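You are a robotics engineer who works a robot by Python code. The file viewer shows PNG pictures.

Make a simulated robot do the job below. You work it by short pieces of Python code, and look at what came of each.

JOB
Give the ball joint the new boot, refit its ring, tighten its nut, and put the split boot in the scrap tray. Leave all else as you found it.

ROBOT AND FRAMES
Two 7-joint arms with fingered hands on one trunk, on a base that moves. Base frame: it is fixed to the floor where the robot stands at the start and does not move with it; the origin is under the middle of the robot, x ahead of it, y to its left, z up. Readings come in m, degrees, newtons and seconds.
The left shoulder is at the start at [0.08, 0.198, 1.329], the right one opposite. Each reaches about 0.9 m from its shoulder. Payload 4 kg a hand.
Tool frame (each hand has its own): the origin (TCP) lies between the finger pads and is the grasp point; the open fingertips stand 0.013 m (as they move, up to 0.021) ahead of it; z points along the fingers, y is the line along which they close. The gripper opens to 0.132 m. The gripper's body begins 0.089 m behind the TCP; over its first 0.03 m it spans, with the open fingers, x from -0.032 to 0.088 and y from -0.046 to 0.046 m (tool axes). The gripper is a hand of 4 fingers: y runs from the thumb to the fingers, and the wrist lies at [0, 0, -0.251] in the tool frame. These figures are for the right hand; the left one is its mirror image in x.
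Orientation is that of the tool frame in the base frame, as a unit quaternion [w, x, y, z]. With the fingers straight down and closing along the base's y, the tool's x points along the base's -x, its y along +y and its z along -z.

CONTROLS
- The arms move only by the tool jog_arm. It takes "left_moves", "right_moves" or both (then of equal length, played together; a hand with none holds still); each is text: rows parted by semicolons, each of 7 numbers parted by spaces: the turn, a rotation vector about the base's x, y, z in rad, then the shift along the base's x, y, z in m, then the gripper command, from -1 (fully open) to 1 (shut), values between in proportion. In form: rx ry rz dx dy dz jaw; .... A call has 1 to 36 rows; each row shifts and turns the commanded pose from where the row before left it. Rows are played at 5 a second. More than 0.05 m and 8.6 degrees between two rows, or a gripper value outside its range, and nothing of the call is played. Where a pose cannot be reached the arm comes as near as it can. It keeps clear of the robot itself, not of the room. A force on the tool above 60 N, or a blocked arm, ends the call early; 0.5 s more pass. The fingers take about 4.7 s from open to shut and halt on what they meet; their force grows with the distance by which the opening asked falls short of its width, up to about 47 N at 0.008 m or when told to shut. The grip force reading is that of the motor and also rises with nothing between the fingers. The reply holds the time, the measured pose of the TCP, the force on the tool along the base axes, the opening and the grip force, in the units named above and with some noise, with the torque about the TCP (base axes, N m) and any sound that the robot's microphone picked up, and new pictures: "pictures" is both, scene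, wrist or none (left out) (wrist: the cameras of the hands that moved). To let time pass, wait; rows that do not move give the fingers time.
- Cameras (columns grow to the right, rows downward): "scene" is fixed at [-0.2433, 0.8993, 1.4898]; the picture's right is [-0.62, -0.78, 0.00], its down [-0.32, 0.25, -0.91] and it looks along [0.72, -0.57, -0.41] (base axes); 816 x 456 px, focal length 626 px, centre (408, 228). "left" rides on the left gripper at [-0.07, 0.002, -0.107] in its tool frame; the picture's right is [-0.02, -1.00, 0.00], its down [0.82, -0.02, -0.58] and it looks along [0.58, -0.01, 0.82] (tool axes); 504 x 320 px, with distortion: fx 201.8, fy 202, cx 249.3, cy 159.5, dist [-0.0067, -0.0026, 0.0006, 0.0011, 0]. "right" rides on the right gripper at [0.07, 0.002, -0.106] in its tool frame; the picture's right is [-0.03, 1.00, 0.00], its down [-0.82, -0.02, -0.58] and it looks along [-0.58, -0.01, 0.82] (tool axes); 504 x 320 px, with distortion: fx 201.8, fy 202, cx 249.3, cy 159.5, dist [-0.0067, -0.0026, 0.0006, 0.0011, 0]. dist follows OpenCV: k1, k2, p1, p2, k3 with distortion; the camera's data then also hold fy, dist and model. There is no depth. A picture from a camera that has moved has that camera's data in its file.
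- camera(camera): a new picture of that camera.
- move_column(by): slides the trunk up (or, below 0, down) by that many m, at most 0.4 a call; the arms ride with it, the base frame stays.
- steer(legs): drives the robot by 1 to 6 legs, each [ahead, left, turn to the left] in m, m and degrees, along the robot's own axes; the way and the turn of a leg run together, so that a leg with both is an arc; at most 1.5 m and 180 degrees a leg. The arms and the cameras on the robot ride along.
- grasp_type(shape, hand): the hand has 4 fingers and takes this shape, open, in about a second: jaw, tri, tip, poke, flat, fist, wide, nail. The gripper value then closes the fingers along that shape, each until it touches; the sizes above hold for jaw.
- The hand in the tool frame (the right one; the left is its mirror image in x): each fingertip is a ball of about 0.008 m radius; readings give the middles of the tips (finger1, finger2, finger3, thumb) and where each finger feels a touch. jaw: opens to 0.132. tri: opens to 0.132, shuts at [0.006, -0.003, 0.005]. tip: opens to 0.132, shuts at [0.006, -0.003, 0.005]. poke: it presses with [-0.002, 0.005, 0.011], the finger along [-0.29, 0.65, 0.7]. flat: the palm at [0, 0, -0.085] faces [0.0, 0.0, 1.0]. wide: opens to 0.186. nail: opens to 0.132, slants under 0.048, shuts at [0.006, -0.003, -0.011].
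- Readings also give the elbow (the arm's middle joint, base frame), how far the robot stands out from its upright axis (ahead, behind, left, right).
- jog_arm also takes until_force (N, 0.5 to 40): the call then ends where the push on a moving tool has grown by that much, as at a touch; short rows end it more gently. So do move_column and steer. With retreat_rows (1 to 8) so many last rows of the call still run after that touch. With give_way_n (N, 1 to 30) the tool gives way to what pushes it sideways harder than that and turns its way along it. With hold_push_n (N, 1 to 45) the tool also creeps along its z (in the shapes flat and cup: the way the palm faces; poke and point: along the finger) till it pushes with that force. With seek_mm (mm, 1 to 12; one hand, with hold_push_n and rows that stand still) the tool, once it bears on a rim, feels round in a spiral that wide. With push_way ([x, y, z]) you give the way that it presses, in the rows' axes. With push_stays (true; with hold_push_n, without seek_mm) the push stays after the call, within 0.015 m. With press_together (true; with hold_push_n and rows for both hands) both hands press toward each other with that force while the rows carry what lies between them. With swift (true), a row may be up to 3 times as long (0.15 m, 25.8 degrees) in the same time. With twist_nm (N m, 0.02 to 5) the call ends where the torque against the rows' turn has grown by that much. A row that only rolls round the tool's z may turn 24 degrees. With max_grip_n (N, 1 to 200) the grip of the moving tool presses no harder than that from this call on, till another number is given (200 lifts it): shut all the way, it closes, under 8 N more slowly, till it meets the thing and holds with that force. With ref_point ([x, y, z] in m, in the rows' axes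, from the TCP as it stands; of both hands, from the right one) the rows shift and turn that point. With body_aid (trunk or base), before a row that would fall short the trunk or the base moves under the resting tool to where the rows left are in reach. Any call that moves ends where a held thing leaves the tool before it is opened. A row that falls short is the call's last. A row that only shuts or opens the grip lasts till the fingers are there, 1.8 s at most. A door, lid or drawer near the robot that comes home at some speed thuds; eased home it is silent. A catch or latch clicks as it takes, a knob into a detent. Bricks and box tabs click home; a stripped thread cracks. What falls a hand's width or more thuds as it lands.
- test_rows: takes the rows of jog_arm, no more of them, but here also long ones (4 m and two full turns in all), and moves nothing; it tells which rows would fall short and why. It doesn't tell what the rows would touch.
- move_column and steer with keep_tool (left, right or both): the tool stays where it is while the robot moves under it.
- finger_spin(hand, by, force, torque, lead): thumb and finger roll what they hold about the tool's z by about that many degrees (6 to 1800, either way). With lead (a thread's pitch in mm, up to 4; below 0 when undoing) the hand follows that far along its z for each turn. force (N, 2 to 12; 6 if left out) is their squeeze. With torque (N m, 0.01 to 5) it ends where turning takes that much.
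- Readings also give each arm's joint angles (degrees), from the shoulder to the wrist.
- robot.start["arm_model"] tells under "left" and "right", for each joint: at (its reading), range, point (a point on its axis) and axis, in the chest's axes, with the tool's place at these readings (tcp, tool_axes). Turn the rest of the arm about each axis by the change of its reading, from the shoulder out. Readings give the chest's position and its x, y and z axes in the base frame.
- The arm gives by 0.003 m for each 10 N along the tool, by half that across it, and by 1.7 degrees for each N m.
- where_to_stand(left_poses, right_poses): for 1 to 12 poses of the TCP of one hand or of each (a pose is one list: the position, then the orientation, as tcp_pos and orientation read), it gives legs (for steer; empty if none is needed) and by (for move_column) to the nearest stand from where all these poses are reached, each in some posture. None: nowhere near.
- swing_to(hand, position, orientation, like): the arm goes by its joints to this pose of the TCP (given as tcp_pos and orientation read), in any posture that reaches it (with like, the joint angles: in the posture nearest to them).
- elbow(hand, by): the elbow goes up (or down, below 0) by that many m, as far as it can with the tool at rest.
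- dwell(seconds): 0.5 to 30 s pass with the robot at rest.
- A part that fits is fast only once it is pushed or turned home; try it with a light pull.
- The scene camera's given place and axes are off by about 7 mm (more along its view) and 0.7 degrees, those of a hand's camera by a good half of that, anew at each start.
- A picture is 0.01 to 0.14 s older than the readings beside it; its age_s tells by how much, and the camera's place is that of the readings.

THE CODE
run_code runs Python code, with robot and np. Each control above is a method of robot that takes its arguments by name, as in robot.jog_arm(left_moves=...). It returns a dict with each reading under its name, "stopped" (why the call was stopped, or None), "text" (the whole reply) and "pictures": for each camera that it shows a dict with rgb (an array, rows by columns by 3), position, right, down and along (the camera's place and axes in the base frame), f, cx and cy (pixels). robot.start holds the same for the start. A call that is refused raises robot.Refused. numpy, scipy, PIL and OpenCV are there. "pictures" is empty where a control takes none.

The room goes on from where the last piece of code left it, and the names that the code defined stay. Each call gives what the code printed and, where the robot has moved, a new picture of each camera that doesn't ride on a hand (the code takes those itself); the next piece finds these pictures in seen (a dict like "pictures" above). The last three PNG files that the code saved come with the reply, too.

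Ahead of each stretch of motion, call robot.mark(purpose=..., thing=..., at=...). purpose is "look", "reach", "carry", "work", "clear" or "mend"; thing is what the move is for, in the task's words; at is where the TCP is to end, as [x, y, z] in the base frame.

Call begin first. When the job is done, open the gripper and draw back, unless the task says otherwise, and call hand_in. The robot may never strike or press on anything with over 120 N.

Request:
begin()

```text
The code runs in /workdir/runs/start0.
clock: 0.0
left_tcp_pos: [0.3514, 0.3968, 0.9878]
left_orientation: [-0.001, -0.001, 1.0, 0.001]
left_force: [-0.1, 0.8, -0.2]
left_ft_torque: [-0.02, 0.03, 0.01]
left_opening: 0.1318
left_gripper_force: 0.0
left_shape: jaw
left_fingertips: [[-0.0177, 0.074, 0.0048], [0.018, 0.0742, 0.0051], [0.018, -0.0739, 0.0038], [-0.0181, -0.0736, 0.0043]]
left_joint angles: [36.6, -41.5, 95.3, 63.1, 69.8, -159.2, 123.2]
left_elbow: [0.118, 0.2258, 1.1328]
right_tcp_pos: [0.6703, -0.3816, 1.0632]
right_orientation: [-0.001, 0.001, 1.0, 0.0]
right_force: [-0.9, 0.3, 0.7]
right_ft_torque: [-0.01, -0.03, 0.01]
right_opening: 0.1318
right_gripper_force: 0.1
right_shape: jaw
right_fingertips: [[0.0183, 0.074, 0.0056], [-0.0182, 0.0738, 0.0052], [-0.0181, -0.0732, 0.0058], [0.0182, -0.0751, 0.0043]]
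right_joint angles: [17.4, 69.7, -7.7, 52.4, 116.8, 151.7, 9.3]
right_elbow: [0.3877, -0.2923, 1.2247]
trunk travel left (down, up): [-0.739, 0.101]
robot x, y, heading: [-0.0006, -0.0008, -0.1]
stands out: [0.723, 0.275, 0.48, 0.465]
chest position: [0.0036, -0.0003, 1.3294]
chest axes: [[1.0, 0.0, -0.0026], [0.0, 1.0, 0.0003], [0.0026, -0.0003, 1.0]]
at 0 s; pictures: scene
```

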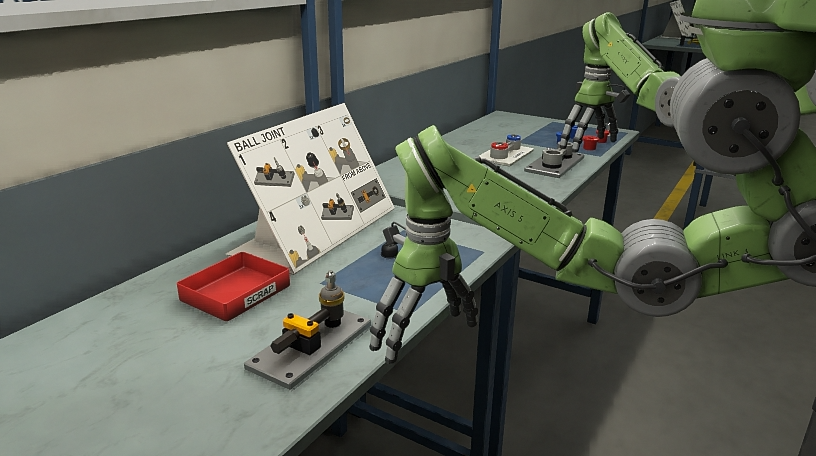

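```python
from PIL import Image
import cv2, json
print(robot.start.keys())
print(robot.start['arm_model'])
def save(p,name,scale=1,crop=None):
    im=Image.fromarray(p['rgb'] if isinstance(p,dict) else p)
    if crop: im=im.crop(crop)
    if scale!=1: im=im.resize((int(im.width*scale),int(im.height*scale)),Image.LANCZOS)
    im.save(name)
r=robot.camera(camera='scene'); S0=r['pictures']['scene']
print({k:v for k,v in S0.items() if k!='rgb'})
r=robot.camera(camera='left'); L0=r['pictures']['left']
print({k:v for k,v in L0.items() if k!='rgb'})
r=robot.camera(camera='right'); R0=r['pictures']['right']
save(S0,'a.png',5,(210,90,410,280))
save(L0,'b.png',2.5)
save(S0,'c.png',5,(230,210,490,400))
```

```text
dict_keys(['stopped', 'text', 'clock', 'left_tcp_pos', 'left_orientation', 'left_force', 'left_ft_torque', 'left_opening', 'left_gripper_force', 'left_shape', 'left_fingertips', 'left_joint angles', 'left_elbow', 'right_tcp_pos', 'right_orientation', 'right_force', 'right_ft_torque', 'right_opening', 'right_gripper_force', 'right_shape', 'right_fingertips', 'right_joint angles', 'right_elbow', 'trunk travel left (down, up)', 'robot x, y, heading', 'stands out', 'chest position', 'chest axes', 'pictures', 'arm_model'])
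{'left': {'at': [36.63, -41.5, 95.27, 63.12, 69.83, -159.18, 123.25], 'range': [[-107.0, 107.0], [-66.0, 124.0], [-26.0, 95.0], [2.0, 147.0], [-164.0, 164.0], [-164.0, 164.0], [-172.0, 172.0]], 'point': [[0.0763, 0.1979, 0.1003], [0.0766, 0.1979, 0.0003], [-0.0124, 0.1315, -0.1257], [0.1136, 0.225, -0.1956], [0.1965, 0.2867, -0.1834], [0.3448, 0.3971, -0.0891], [0.345, 0.3972, -0.1591]], 'axis': [[-0.0026, 0.0003, 1.0], [0.5967, -0.8025, 0.0018], [0.5967, -0.8025, 0.0018], [0.5967, -0.8025, 0.0018], [-0.7145, -0.5323, -0.4541], [-0.4762, -0.725, 0.4976], [-0.004, -0.0009, 1.0]], 'slides': [False, False, False, False, False, False, False], 'tcp': [0.3458, 0.3973, -0.3405], 'tool_axes': [[-1.0, -0.0009, -0.004], [-0.0009, 1.0, 0.0009], [0.004, 0.0009, -1.0]]}, 'right': {'at': [17.4, 69.66, -7.72, 52.37, 116.76, 151.74, 9.34], 'range': [[-107.0, 107.0], [-66.0, 124.0], [-26.0, 95.0], [2.0, 147.0], [-164.0, 164.0], [-164.0, 164.0], [-172.0, 172.0]], 'point': [[0.0763, -0.1971, 0.1004], [0.0766, -0.1972, 0.0004], [0.227, -0.2443, -0.0576], [0.3847, -0.2937, -0.1043], [0.4838, -0.3247, -0.0967], [0.664, -0.3812, -0.0108], [0.6643, -0.3812, -0.0808]], 'axis': [[0.0026, -0.0003, -1.0], [-0.299, -0.9543, -0.0005], [-0.299, -0.9543, -0.0005], [-0.299, -0.9543, -0.0005], [0.8686, -0.2724, 0.414], [0.8566, 0.1405, -0.4965], [0.0043, -0.0001, -1.0]], 'slides': [False, False, False, False, False, False, False], 'tcp': [0.665, -0.3812, -0.2622], 'tool_axes': [[-1.0, 0.0, -0.0043], [0.0001, 1.0, -0.0001], [0.0043, -0.0001, -1.0]]}}
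{'position': array([-0.2433,  0.8993,  1.4898]), 'right': array([-0.6204, -0.7843,  0.    ]), 'down': array([-0.3186,  0.252 , -0.9138]), 'along': array([ 0.7167, -0.5669, -0.4062]), 'f': 626.4, 'cx': 408.0, 'cy': 228.0, 'age_s': 0.098}
{'position': array([0.4219, 0.3987, 1.0944]), 'right': array([ 2.660e-02, -9.997e-01, -6.000e-04]), 'down': array([-0.8164, -0.022 ,  0.577 ]), 'along': array([-0.5768, -0.0149, -0.8167]), 'f': 201.8, 'cx': 249.3, 'cy': 159.5, 'fy': 202.0, 'dist': array([-0.0067, -0.0026,  0.0006,  0.0011,  0.    ]), 'model': 'radial', 'age_s': 0.032}
at 0 s; pictures: a.png, b.png, c.png
```

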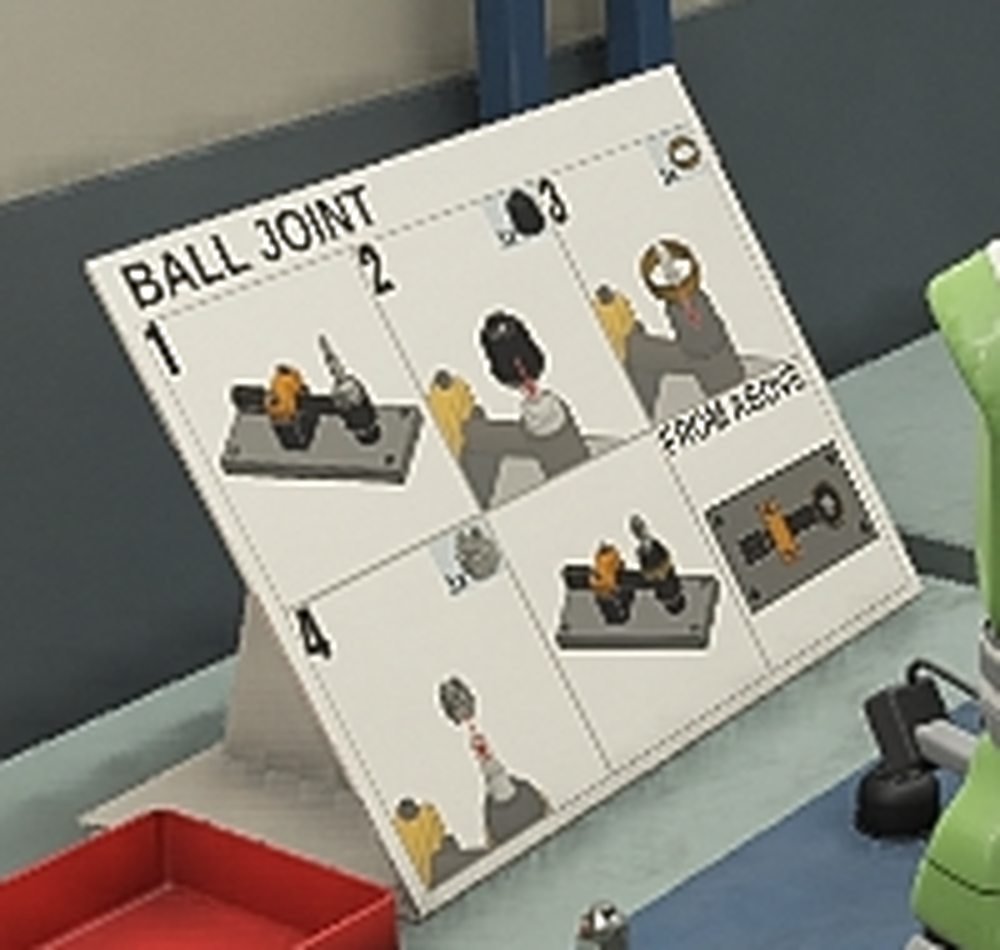

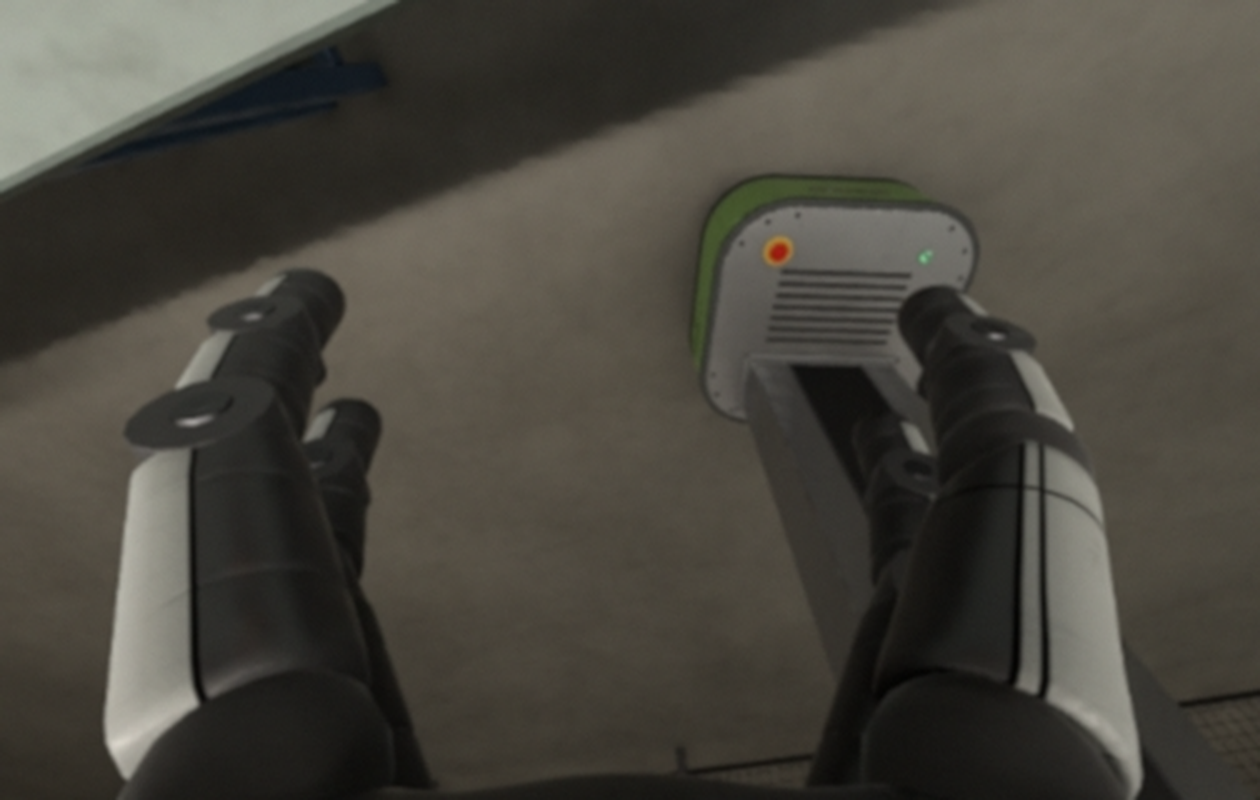

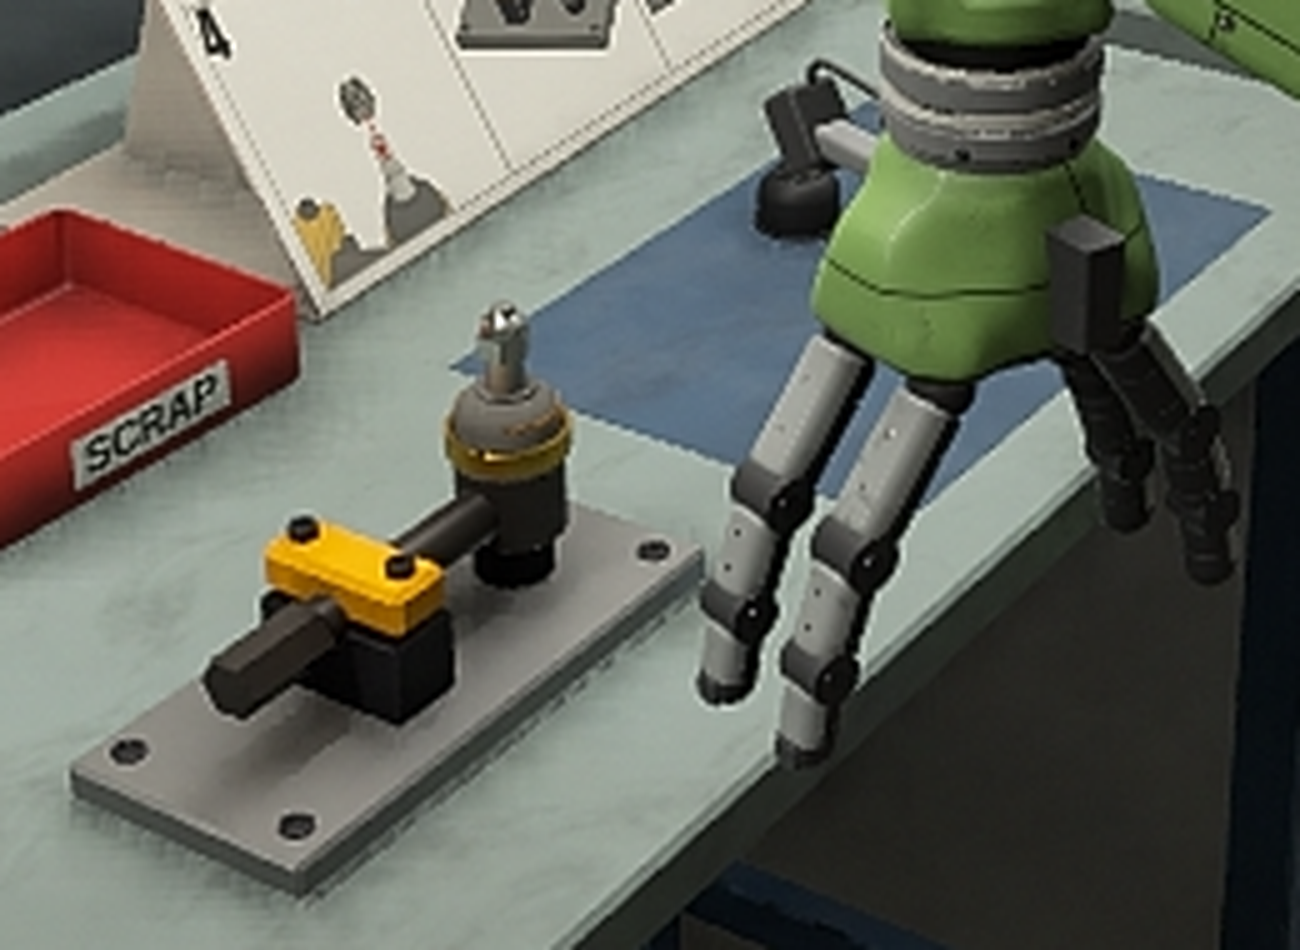

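```python
def avg(cam,n=8):
    acc=None
    for i in range(n):
        p=robot.camera(camera=cam)['pictures'][cam]
        acc=p['rgb'].astype(float) if acc is None else acc+p['rgb']
    q=dict(p); q['rgb']=(acc/n).round().astype(np.uint8); return q
S0=avg('scene',12)
save(S0,'a.png',12,(305,260,365,340))
save(R0,'b.png',2.5)
save(S0,'c.png',5,(450,90,660,200))
```

```text
at 0 s; pictures: a.png, b.png, c.png
```

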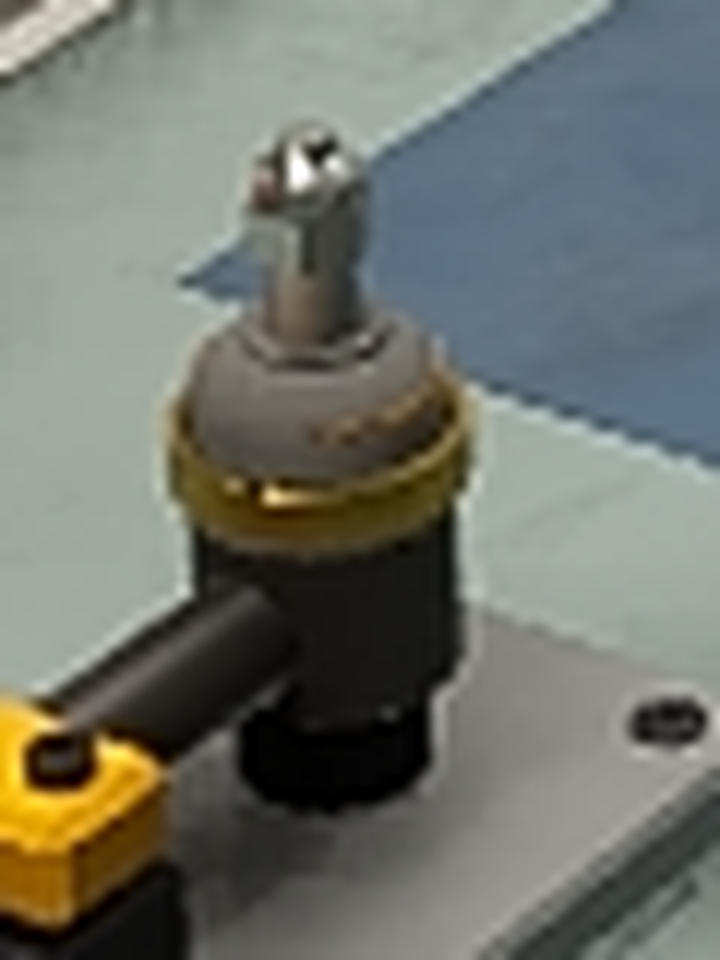

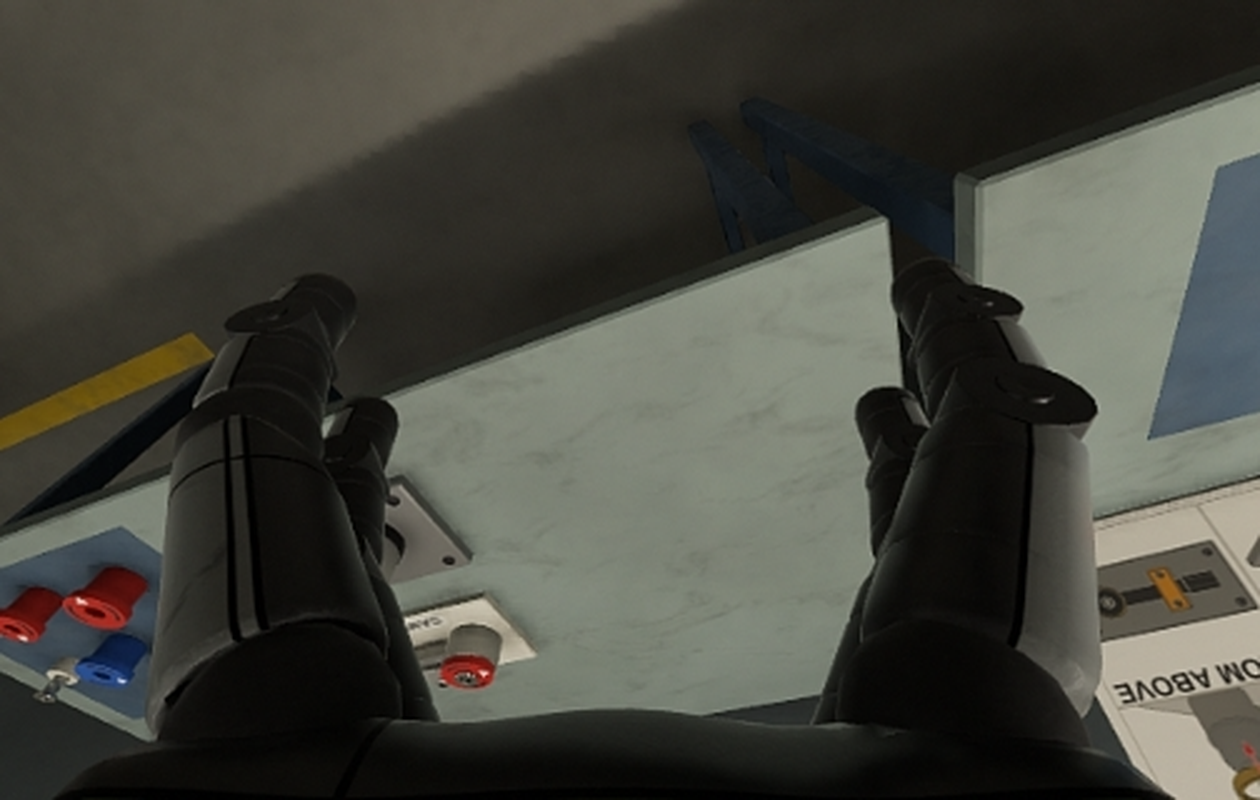

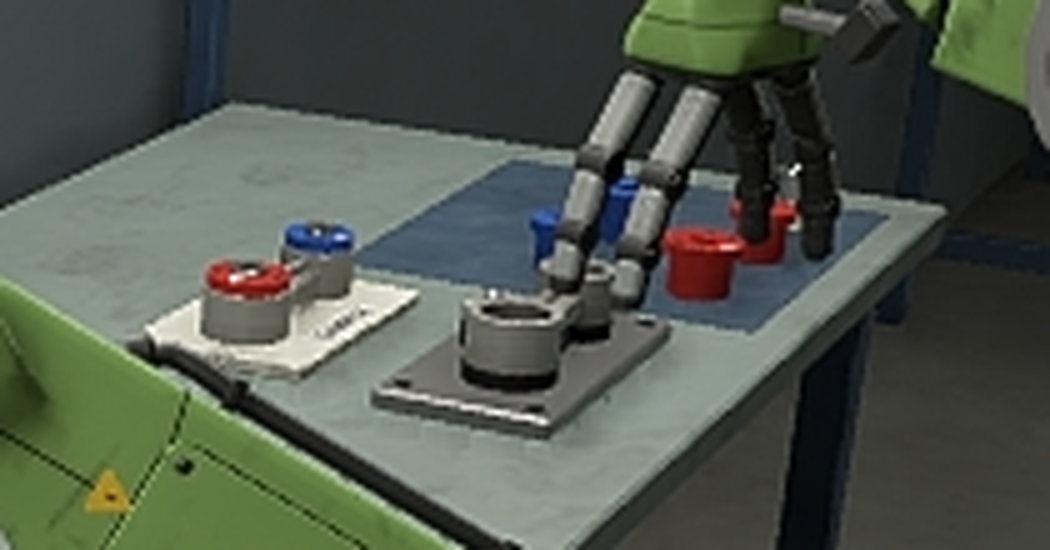

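```python
from scipy.spatial.transform import Rotation as Rot
np.set_printoptions(precision=4,suppress=True)
def ray(p,u,v):
    if 'dist' in p:
        K=np.array([[p['f'],0,p['cx']],[0,p['fy'],p['cy']],[0,0,1]])
        x,y=cv2.undistortPoints(np.array([[[u,v]]],float),K,np.array(p['dist'],float))[0,0]
    else:
        x,y=(u-p['cx'])/p['f'],(v-p['cy'])/p['f']
    d=x*np.array(p['right'])+y*np.array(p['down'])+np.array(p['along'])
    return np.array(p['position']),d/np.linalg.norm(d)
def onz(p,u,v,z):
    o,d=ray(p,u,v); return o+d*(z-o[2])/d[2]
def proj(p,X):
    X=np.atleast_2d(np.array(X,float))-np.array(p['position'])
    c=X@np.array([p['right'],p['down'],p['along']]).T
    if 'dist' in p:
        K=np.array([[p['f'],0,p['cx']],[0,p['fy'],p['cy']],[0,0,1]])
        return cv2.projectPoints(c,np.zeros(3),np.zeros(3),K,np.array(p['dist'],float))[0][:,0,:].squeeze()
    return (c[:,:2]/c[:,2:]*p['f']+[p['cx'],p['cy']]).squeeze()
def tri(*obs):
    A=np.zeros((3,3));b=np.zeros(3);rs=[ray(*o) for o in obs]
    for o,d in rs:
        M=np.eye(3)-np.outer(d,d);A+=M;b+=M@o
    X=np.linalg.solve(A,b)
    return X,[round(float(np.linalg.norm(np.cross(X-o,d))),4) for o,d in rs]
print(tri((S0,484.4,252.2),(R0,1218/2.5,167/2.5)))
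R0=avg('right',6);L0=avg('left',6)
save(R0,'b.png',6,(380,20,504,320-110))
save(S0,'a.png',8,(370,200,530,310))
print(proj(S0,[[0.3514+0.018,0.3968+.074,0.983],[0.3514-0.018,0.3968+.074,0.983],[0.3514+0.018,0.3968-.074,0.983],[0.3514-0.018,0.3968-.074,0.983]]))
```

```text
(array([ 0.6643, -0.0392,  0.8561]), [0.0034, 0.0034])
[[376.9259 340.825 ]
 [392.224  352.5354]
 [454.4287 307.0441]
 [470.4839 316.7946]]
at 0 s; pictures: b.png, a.png
```

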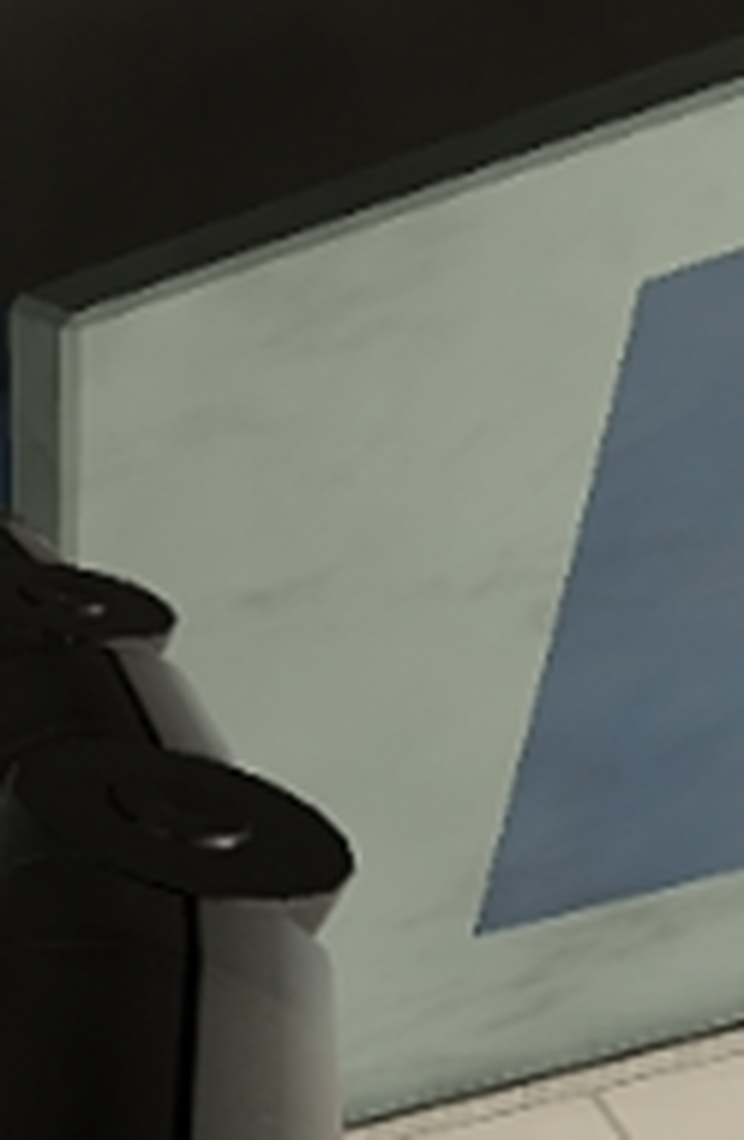

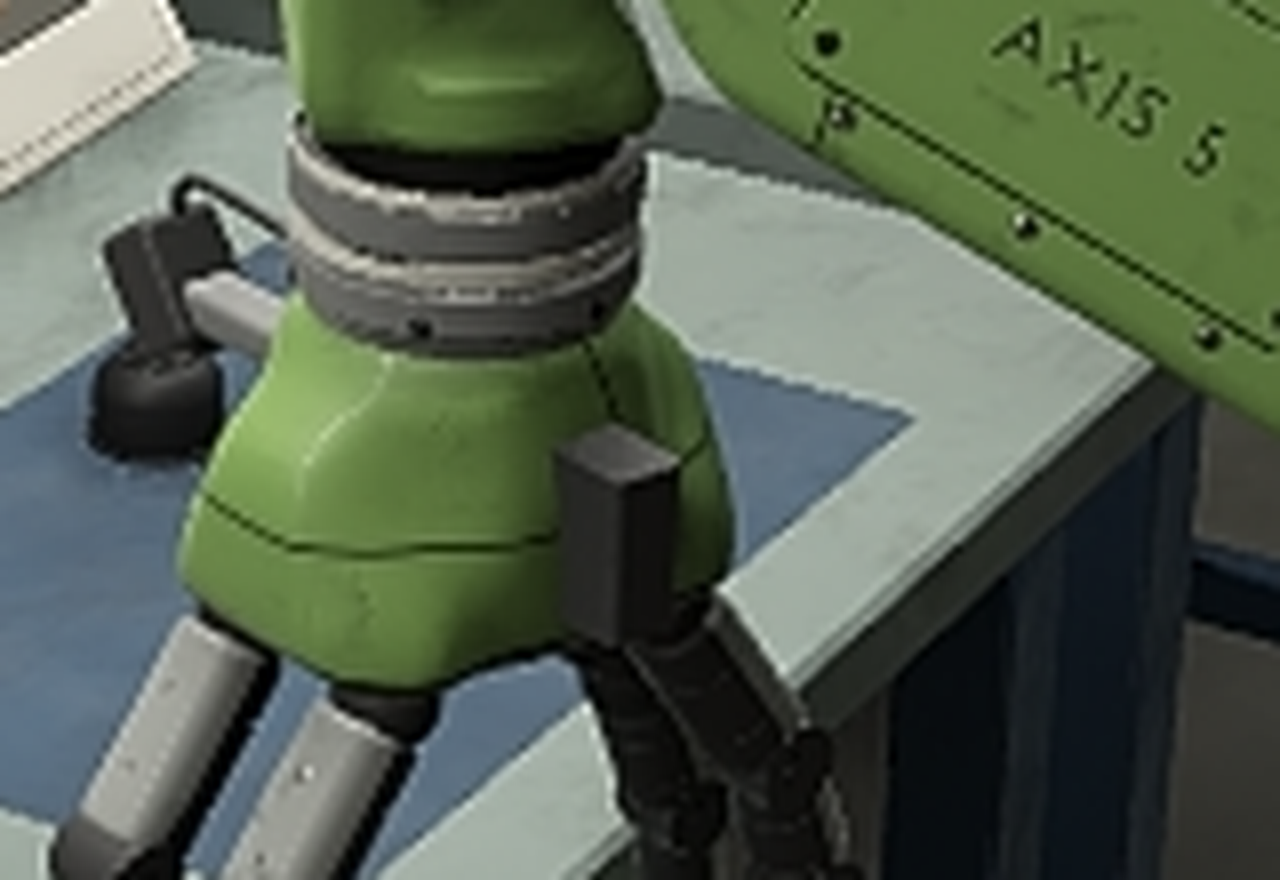

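```python
def c5(x,y): return (230+x/5-0.5,210+y/5-0.5)
for ZT in (0.856,):
  for n,(x,y),dz in [('mat far-left',(450,369),0),('mat near-right',(1272,211),0),('newboot base',(797,215),0),('plate c1',(70,795),0),('plate c2',(300,895),0),('plate c3',(703,575),0),('post base',(515,568),0.012),('tray c',(299,378),0),('board l',(320,317),0),('board r',(810,0),0),('edge',(560,940),0),('edge',(1290,295),0)]:
    print(n,onz(S0,*c5(x,y),ZT+dz))
for n,(u,v),dz in [('tray',(226,321),0),('tray',(179,298),0),('tray top',(177,283),0.035),('tray top',(242,252),0.035),('tray top',(289,268),0.035),('tray top',(225,304),0.035)]:
    print(n,onz(S0,u,v,ZT+dz))
P=onz(S0,*c5(515,568),ZT+0.012)
for h in np.arange(0.02,0.16,0.01): 
    uv=proj(S0,[P[0],P[1],ZT+h]); print(round(h,2),uv,(uv+0.5-[305,260])*12)
print(onz(L0,0,193/2.5,ZT),onz(L0,385/2.5,0,ZT))
print(onz(R0,380+70/6,20+322/6,ZT),onz(R0,503,20+82/6,ZT),onz(R0,380+476/6,20+935/6,ZT))
```

```text
mat far-left [0.7672 0.3345 0.856 ]
mat near-right [ 0.6618 -0.0388  0.856 ]
newboot base [0.7938 0.1347 0.856 ]
plate c1 [0.5948 0.5836 0.856 ]
plate c2 [0.5014 0.549  0.856 ]
plate c3 [0.5738 0.3424 0.856 ]
post base [0.6046 0.404  0.868 ]
tray c [0.7993 0.3875 0.856 ]
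board l [0.8414 0.3545 0.856 ]
board r [ 0.9976 -0.0261  0.856 ]
edge [0.4321 0.4964 0.856 ]
edge [0.5977 0.0137 0.856 ]
tray [0.7505 0.5465 0.856 ]
tray [0.8887 0.5851 0.856 ]
tray top [0.8862 0.5847 0.891 ]
tray top [0.936  0.4251 0.891 ]
tray top [0.8062 0.3814 0.891 ]
tray top [0.7518 0.5435 0.891 ]
0.02 [332.2735 319.3379] [333.282  718.0546]
0.03 [332.0022 314.6165] [330.0264 661.398 ]
0.04 [331.7289 309.8612] [326.7473 604.334 ]
0.05 [331.4537 305.0715] [323.4446 546.8582]
0.06 [331.1765 300.2472] [320.1179 488.966 ]
0.07 [330.8973 295.3877] [316.7671 430.653 ]
0.08 [330.616  290.4929] [313.3918 371.9145]
0.09 [330.3326 285.5622] [309.9918 312.7459]
0.1 [330.0472 280.5952] [306.5668 253.1424]
0.11 [329.7597 275.5916] [303.1165 193.0993]
0.12 [329.4701 270.551 ] [299.6407 132.6115]
0.13 [329.1783 265.4729] [296.1391  71.6743]
0.14 [328.8843 260.3569] [292.6113  10.2825]
0.15 [328.5881 255.2026] [289.0572 -51.569 ]
0.16 [328.2897 250.0096] [ 285.4763 -113.8853]
[0.3612 0.683  0.856 ] [0.4335 0.4884 0.856 ]
[ 0.6747 -0.1727  0.856 ] [ 0.6254 -0.0402  0.856 ] [0.8751 0.0406 0.856 ]
at 0 s; pictures: none, as the robot has not moved
```

```python
from scipy.optimize import least_squares
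AM=robot.start['arm_model']
def fk(side,q,pts=False):
    m=AM[side]; R=np.eye(3); t=np.zeros(3); P=[]
    for i in range(7):
        a=np.array(m['axis'][i]); a=a/np.linalg.norm(a); p=np.array(m['point'][i])
        P.append(R@p+t)
        Ri=Rot.from_rotvec(a*np.radians(q[i]-m['at'][i])).as_matrix()
        t=t+R@(p-Ri@p); R=R@Ri
    out=(R@np.array(m['tcp'])+t, R@np.array(m['tool_axes']).T)
    return out+(np.array(P),) if pts else out
RD=np.diag([-1.,1,-1])
def Rdown(yaw): return Rot.from_euler('z',yaw,degrees=True).as_matrix()@RD
def quat(R):
    q=Rot.from_matrix(R).as_quat(); return [float(q[3]),float(q[0]),float(q[1]),float(q[2])]
def Rq(q): return Rot.from_quat([q[1],q[2],q[3],q[0]]).as_matrix()
def ik(side,p,R,stand,q0=None):
    x,y,h,zc=stand; Rb=Rot.from_euler('z',h,degrees=True).as_matrix()
    pl=Rb.T@(np.array(p)-[x,y,zc]); Rl=Rb.T@R
    rg=np.array(AM[side]['range']); q0=np.clip(AM[side]['at'] if q0 is None else q0,rg[:,0]+1,rg[:,1]-1)
    def f(q):
        a,b=fk(side,q); return np.r_[(a-pl)*1000,Rot.from_matrix(b@Rl.T).as_rotvec()*300,(q-q0)*0.002]
    s=least_squares(f,q0,bounds=(rg[:,0],rg[:,1]))
    return s.x.round(0),round(float(np.linalg.norm(s.fun[:6])),1)
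nv=np.array([0.939,0.344]); tv=np.array([-0.344,0.939])
# reach envelope, tool straight down
for dz in (0.0,-0.05,-0.1,-0.15,-0.2,-0.25,-0.3):
    ok=[d for d in np.arange(0.28,0.70,0.02) if ik('left',[0.0766+d,0.198,1.329+dz-0.251],Rdown(-30),(0,0,0,1.329))[1]<0.5]
    print(dz,round(min(ok),2),round(max(ok),2))
LP=[[0.605,0.404,1.03]+quat(Rdown(20)),[0.605,0.404,0.92]+quat(Rdown(20)),[0.794,0.135,0.87]+quat(Rdown(0)),[0.83,0.475,0.89]+quat(Rdown(20))]
RP=[[0.605,0.404,1.03]+quat(Rdown(20)),[0.605,0.404,0.96]+quat(Rdown(20))]
print(robot.where_to_stand(left_poses=LP,right_poses=RP)['text'])
for z in (0.2,0.3):
  print([onz(L0,u/2.5,v/2.5,z) for u,v in [(790,200),(920,200),(975,250),(712,280),(705,390)]])
print([onz(L0,u/2.5,v/2.5,0.03) for u,v in [(790,177),(890,180),(698,260)]])
```

```text
0.0 0.46 0.64
-0.05 0.42 0.64
-0.1 0.28 0.62
-0.15 0.28 0.62
-0.2 0.28 0.6
-0.25 0.28 0.58
-0.3 0.28 0.56
legs: [[0.375, 0.225, 0.0]]
by: 0.1
[array([0.2112, 0.1102, 0.2   ]), array([ 0.2178, -0.111 ,  0.2   ]), array([ 0.1353, -0.2416,  0.2   ]), array([0.0651, 0.2245, 0.2   ]), array([-0.1821,  0.2078,  0.2   ])]
[array([0.2348, 0.1424, 0.3   ]), array([ 0.2406, -0.054 ,  0.3   ]), array([ 0.1673, -0.17  ,  0.3   ]), array([0.105 , 0.2439, 0.3   ]), array([-0.1146,  0.2292,  0.3   ])]
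[array([0.2145, 0.0647, 0.03  ]), array([ 0.2148, -0.1346,  0.03  ]), array([0.0418, 0.2274, 0.03  ])]
at 0 s; pictures: scene
```

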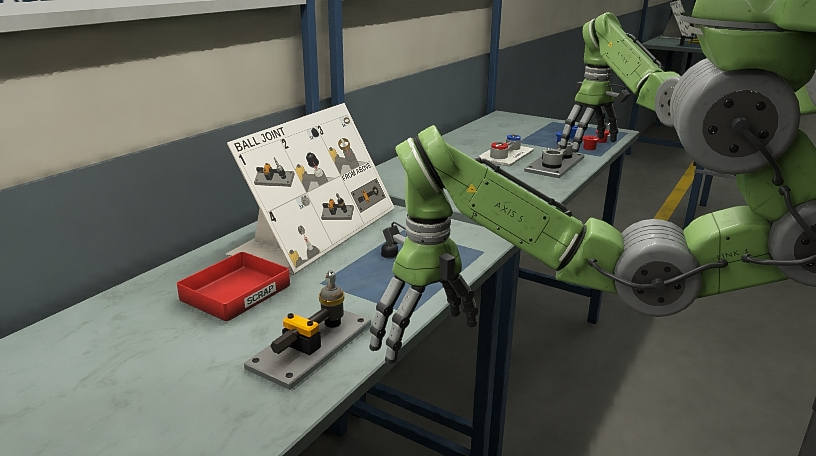

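```python
def NT(n,t,z): return np.r_[n*nv+t*tv,z]
st=tuple(NT(0.28,-0.03,0)[:2])+(20,1.385)
print(st)
img=S0['rgb'].copy()
def drawarm(side,q,st,col):
    a,b,P=fk(side,q,True); Rb=Rot.from_euler('z',st[2],degrees=True).as_matrix()
    P=np.vstack([P,a])@Rb.T+[st[0],st[1],st[3]]
    uv=proj(S0,P).round().astype(int)
    for i in range(len(uv)-1): cv2.line(img,tuple(uv[i]),tuple(uv[i+1]),col,2)
    for i in (3,5,7):
        d=(P[i]-S0['position'])@S0['along']; cv2.circle(img,tuple(uv[i]),int(0.06*626/d),col,1)
for nm,side,p,yaw,col in [('park','left',NT(0.69,0.44,1.04),-70,(255,0,0)),('ring hover','left',[0.605,0.404,1.02],-70,None),('ring','left',[0.605,0.404,0.925],-70,(0,0,255)),('new','left',[0.794,0.135,0.872],-70,None),('tray','left',NT(0.94,0.165,0.88),-70,None),('ringdown','left',NT(0.69,-0.01,0.87),-70,None),
   ('rpark','right',NT(0.70,-0.2,1.08),80,(255,255,0)),('nut hover','right',[0.605,0.404,1.03],110,None),('nut','right',[0.605,0.404,0.97],110,(0,255,255)),('nut','right',[0.605,0.404,0.97],150,None)]:
    q,e=ik(side,p,Rdown(yaw),st); print(nm,q,e)
    if col: drawarm(side,q,st,col)
save(img,'a.png',1.5)
# board corners
for n,uv in [('tl',(227,142)),('tr',(344,103)),('br',(394,207))]:
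    o,d=ray(S0,*uv)
    for t in (0.043,-0.39): 
        X=o+d*(t-o[:2]@tv)/(d[:2]@tv); print(n,t,X[:2]@nv,X[2])
```

```text
(np.float64(0.27324), np.float64(0.06815), 20, 1.385)
park [  39.   -8.   73.   53.   74. -164.   35.] 0.0
ring hover [   1.  -31.   81.   69.   74. -164.   74.] 0.0
ring [   1.  -26.   59.   75.   53. -139.   53.] 0.0
new [ -36.   26.   29.   33.   34. -107.   70.] 0.0
tray [ -0.  49.   8.  24.  30. -98.  30.] 0.0
ringdown [ -28.  -21.   58.   61.   42. -121.   69.] 0.0
rpark [ -5. -38.  95.  63. 106. 164. -40.] 20.4
nut hover [-49.  31.  22.  64. 107. 163. -24.] 0.0
nut [-49.  41.  -8.  78. 121. 147. -10.] 0.0
nut [-49.  40.  -5.  77. 121. 146. -50.] 0.0
tl 0.043 1.0684975162864656 1.121802591918102
tl -0.39 1.5516194208530194 0.9417821931763222
tr 0.043 0.7576415485585922 1.2404191722742695
tr -0.39 1.0886960362557865 1.1184247368250118
br 0.043 0.6538911710742819 1.062944848542223
br -0.39 0.9341920830284122 0.85413187083421
at 0 s; pictures: a.png
```

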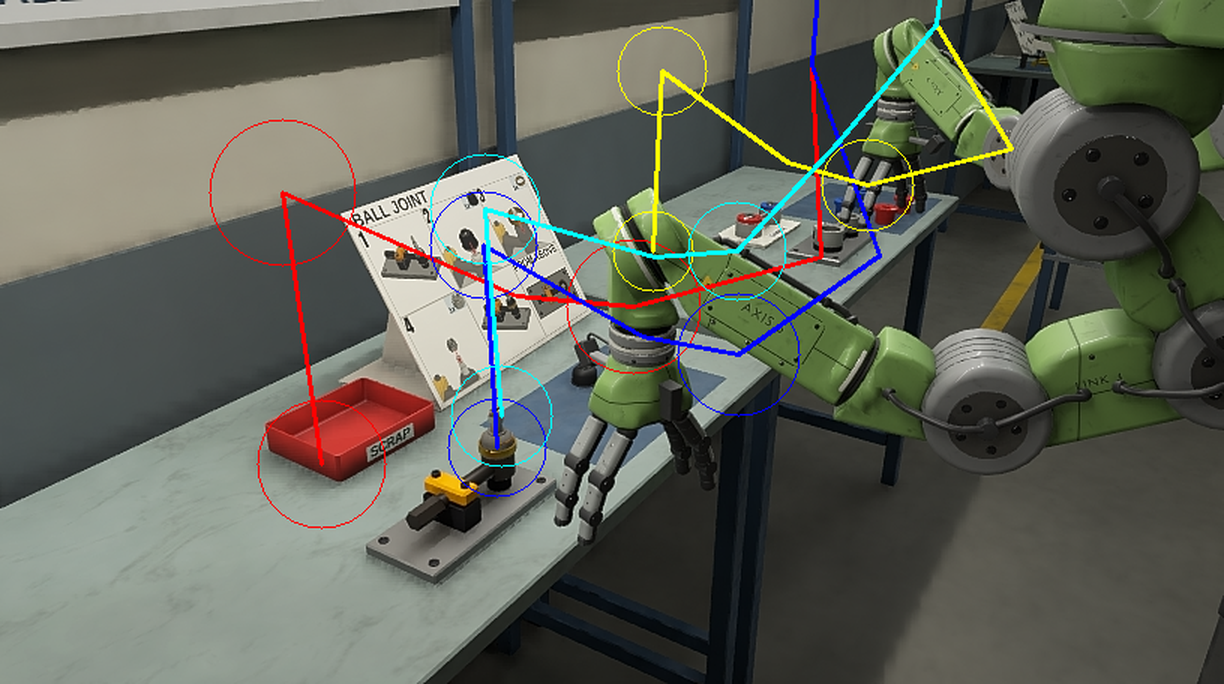

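```python
def brief(r,sides=('left','right')):
    print('t',r['clock'],'stopped:',r['stopped'])
    for s in sides:
        R=Rq(r[s+'_orientation']); e=Rot.from_matrix(R@RD.T).as_euler('zyx',degrees=True)
        print(' ',s,r[s+'_tcp_pos'],'yaw/tilt',e.round(1),'F',r[s+'_force'],'T',r[s+'_ft_torque'],'open',r[s+'_opening'],'gf',r[s+'_gripper_force'],'q',r[s+'_joint angles'])
robot.mark(purpose='reach',thing='ball joint',at=[0.467,0.561,1.048])
r=robot.move_column(by=0.06); brief(r)
r=robot.steer(legs=[[0.282,0.02,20]]); print(r['text']); last=r
S1=avg('scene',4);R1=avg('right',4);L1=avg('left',4)
save(R1,'a.png',2.5);save(L1,'b.png',2.5)
```

```text
t 1.3 stopped: None
  left [0.3514, 0.3971, 1.0467] yaw/tilt [0.1 0.1 0.1] F [0.9, 0.5, 0.2] T [0.03, 0.0, 0.0] open 0.1318 gf 0.0 q [36.6, -41.2, 94.8, 63.3, 69.9, -159.3, 123.4]
  right [0.6702, -0.3824, 1.1219] yaw/tilt [-0.1  0.1  0.1] F [-0.5, 0.1, -0.2] T [-0.02, -0.01, -0.03] open 0.1318 gf 0.2 q [17.4, 71.7, -12.1, 54.6, 116.8, 151.7, 9.4]
clock: 4.2
left_tcp_pos: [0.4652, 0.56, 1.0459]
left_orientation: [-0.002, -0.173, 0.985, 0.001]
left_force: [-0.5, -0.2, -0.3]
left_ft_torque: [0.02, 0.01, -0.02]
left_opening: 0.1318
left_gripper_force: 0.1
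left_shape: jaw
left_fingertips: [[-0.0177, 0.074, 0.0048], [0.018, 0.0742, 0.0051], [0.018, -0.0739, 0.0038], [-0.0181, -0.0736, 0.0043]]
left_joint angles: [36.6, -41.2, 94.9, 63.3, 70.0, -159.4, 123.5]
left_elbow: [0.2996, 0.3178, 1.1947]
right_tcp_pos: [1.0301, -0.0627, 1.1226]
right_orientation: [-0.002, -0.173, 0.985, 0.0]
right_force: [-0.2, -1.0, -0.2]
right_ft_torque: [0.0, 0.0, 0.01]
right_opening: 0.1318
right_gripper_force: 0.1
right_shape: jaw
right_fingertips: [[0.0183, 0.074, 0.0056], [-0.0182, 0.0738, 0.0052], [-0.0181, -0.0732, 0.0058], [0.0182, -0.0751, 0.0043]]
right_joint angles: [17.4, 71.8, -12.1, 54.5, 116.8, 151.7, 9.4]
right_elbow: [0.7362, -0.0768, 1.2813]
trunk travel left (down, up): [-0.799, 0.041]
robot x, y, heading: [0.2699, 0.066, 20.1]
stands out: [0.725, 0.275, 0.48, 0.464]
chest position: [0.2737, 0.0693, 1.3899]
chest axes: [[0.9403, 0.3404, -0.0039], [-0.3404, 0.9403, -0.0001], [0.0036, 0.0014, 1.0]]
at 4 s; pictures: scene, a.png, b.png
```

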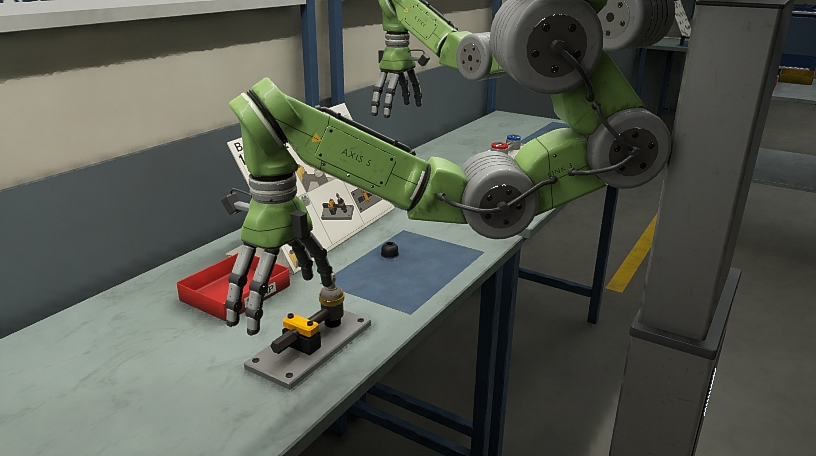

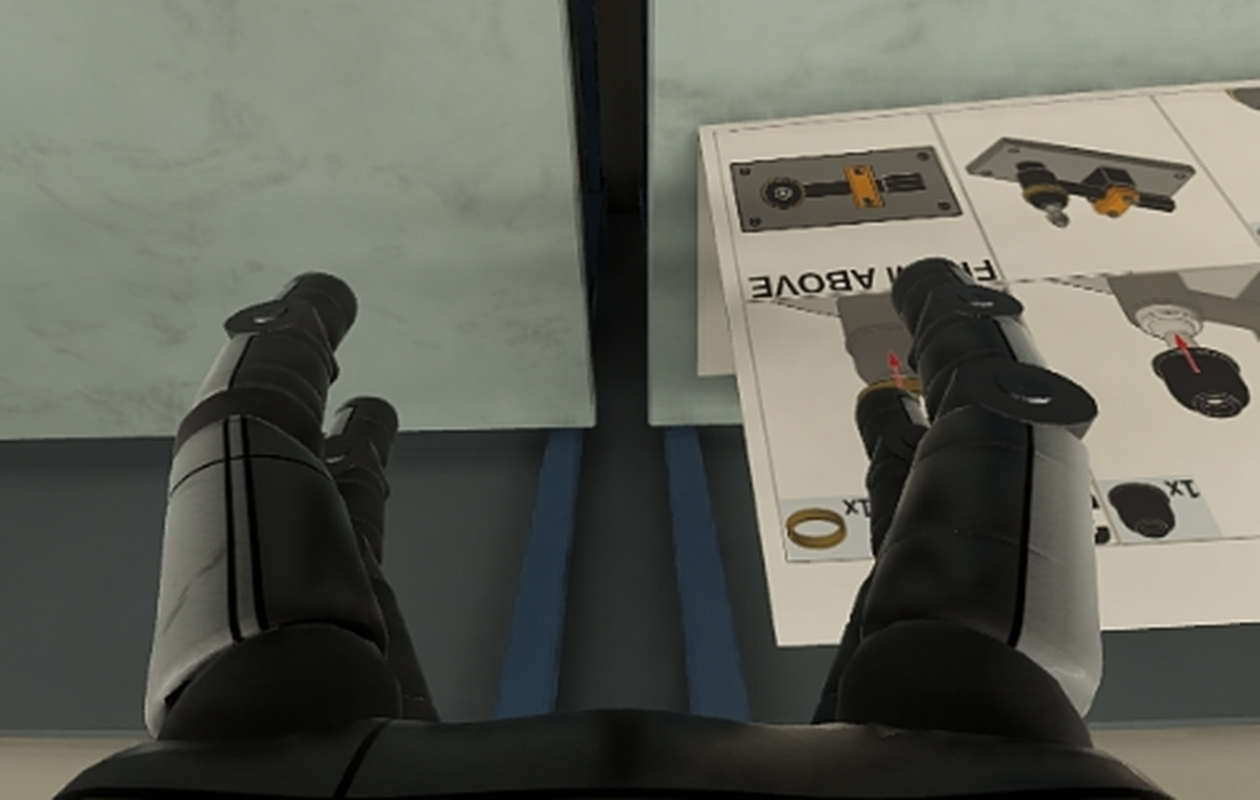

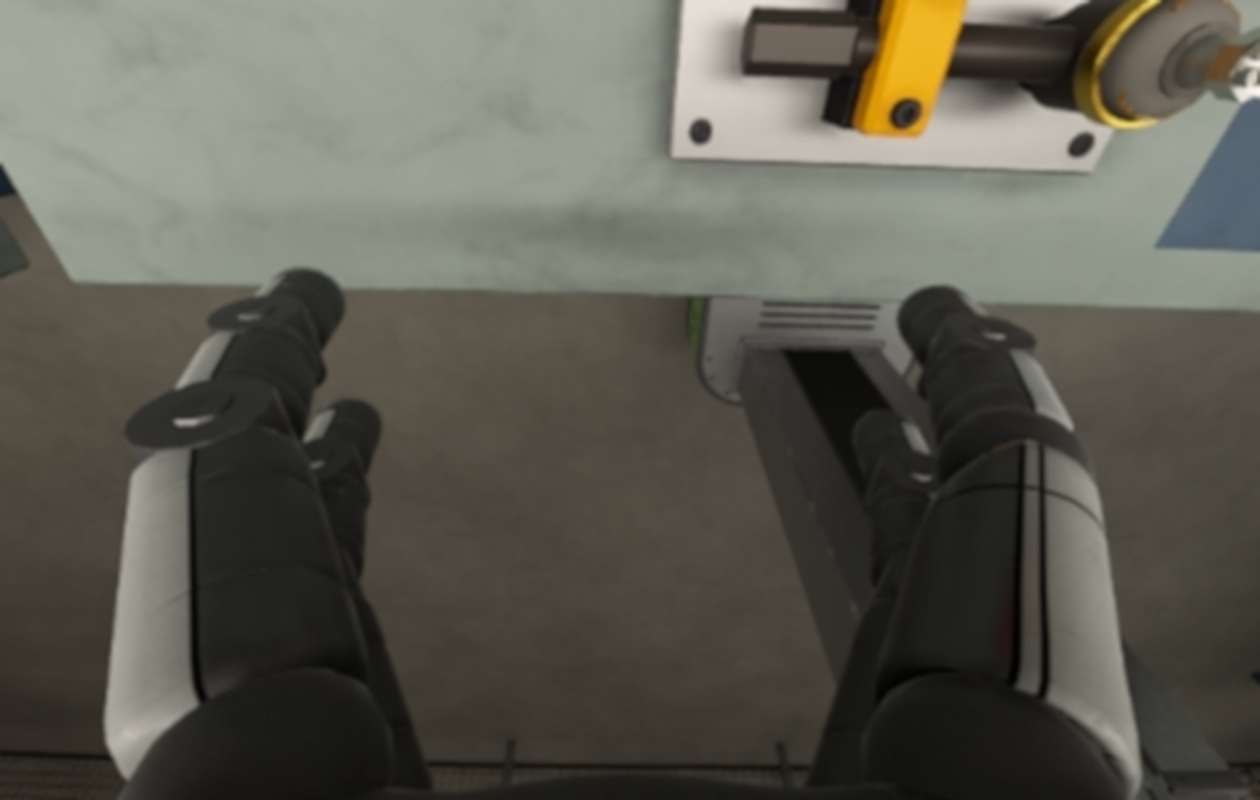

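```python
im=Image.fromarray(R1['rgb']).crop((280,30,504,260)).rotate(180); im.resize((im.width*5,im.height*5),Image.LANCZOS).save('a.png')
save(S1,'b.png',16,(370,230,410,270))
save(L1,'c.png',10,(400,0,504,70))
print(tri((S0,*c5(297,826)),(L1,700/2.5-.5,131/2.5-.5)))
print(tri((S0,*c5(653,550)),(L1,1080/2.5-.5,145/2.5-.5)))
print(tri((S1,410,314),(L1,1155/2.5-.5,246/2.5-.5)))
```

```text
(array([0.5112, 0.5417, 0.874 ]), [0.0013, 0.0013])
(array([0.5755, 0.3619, 0.8747]), [0.0012, 0.0012])
(array([0.5544, 0.2625, 0.8591]), [0.0017, 0.0017])
at 4 s; pictures: a.png, b.png, c.png
```

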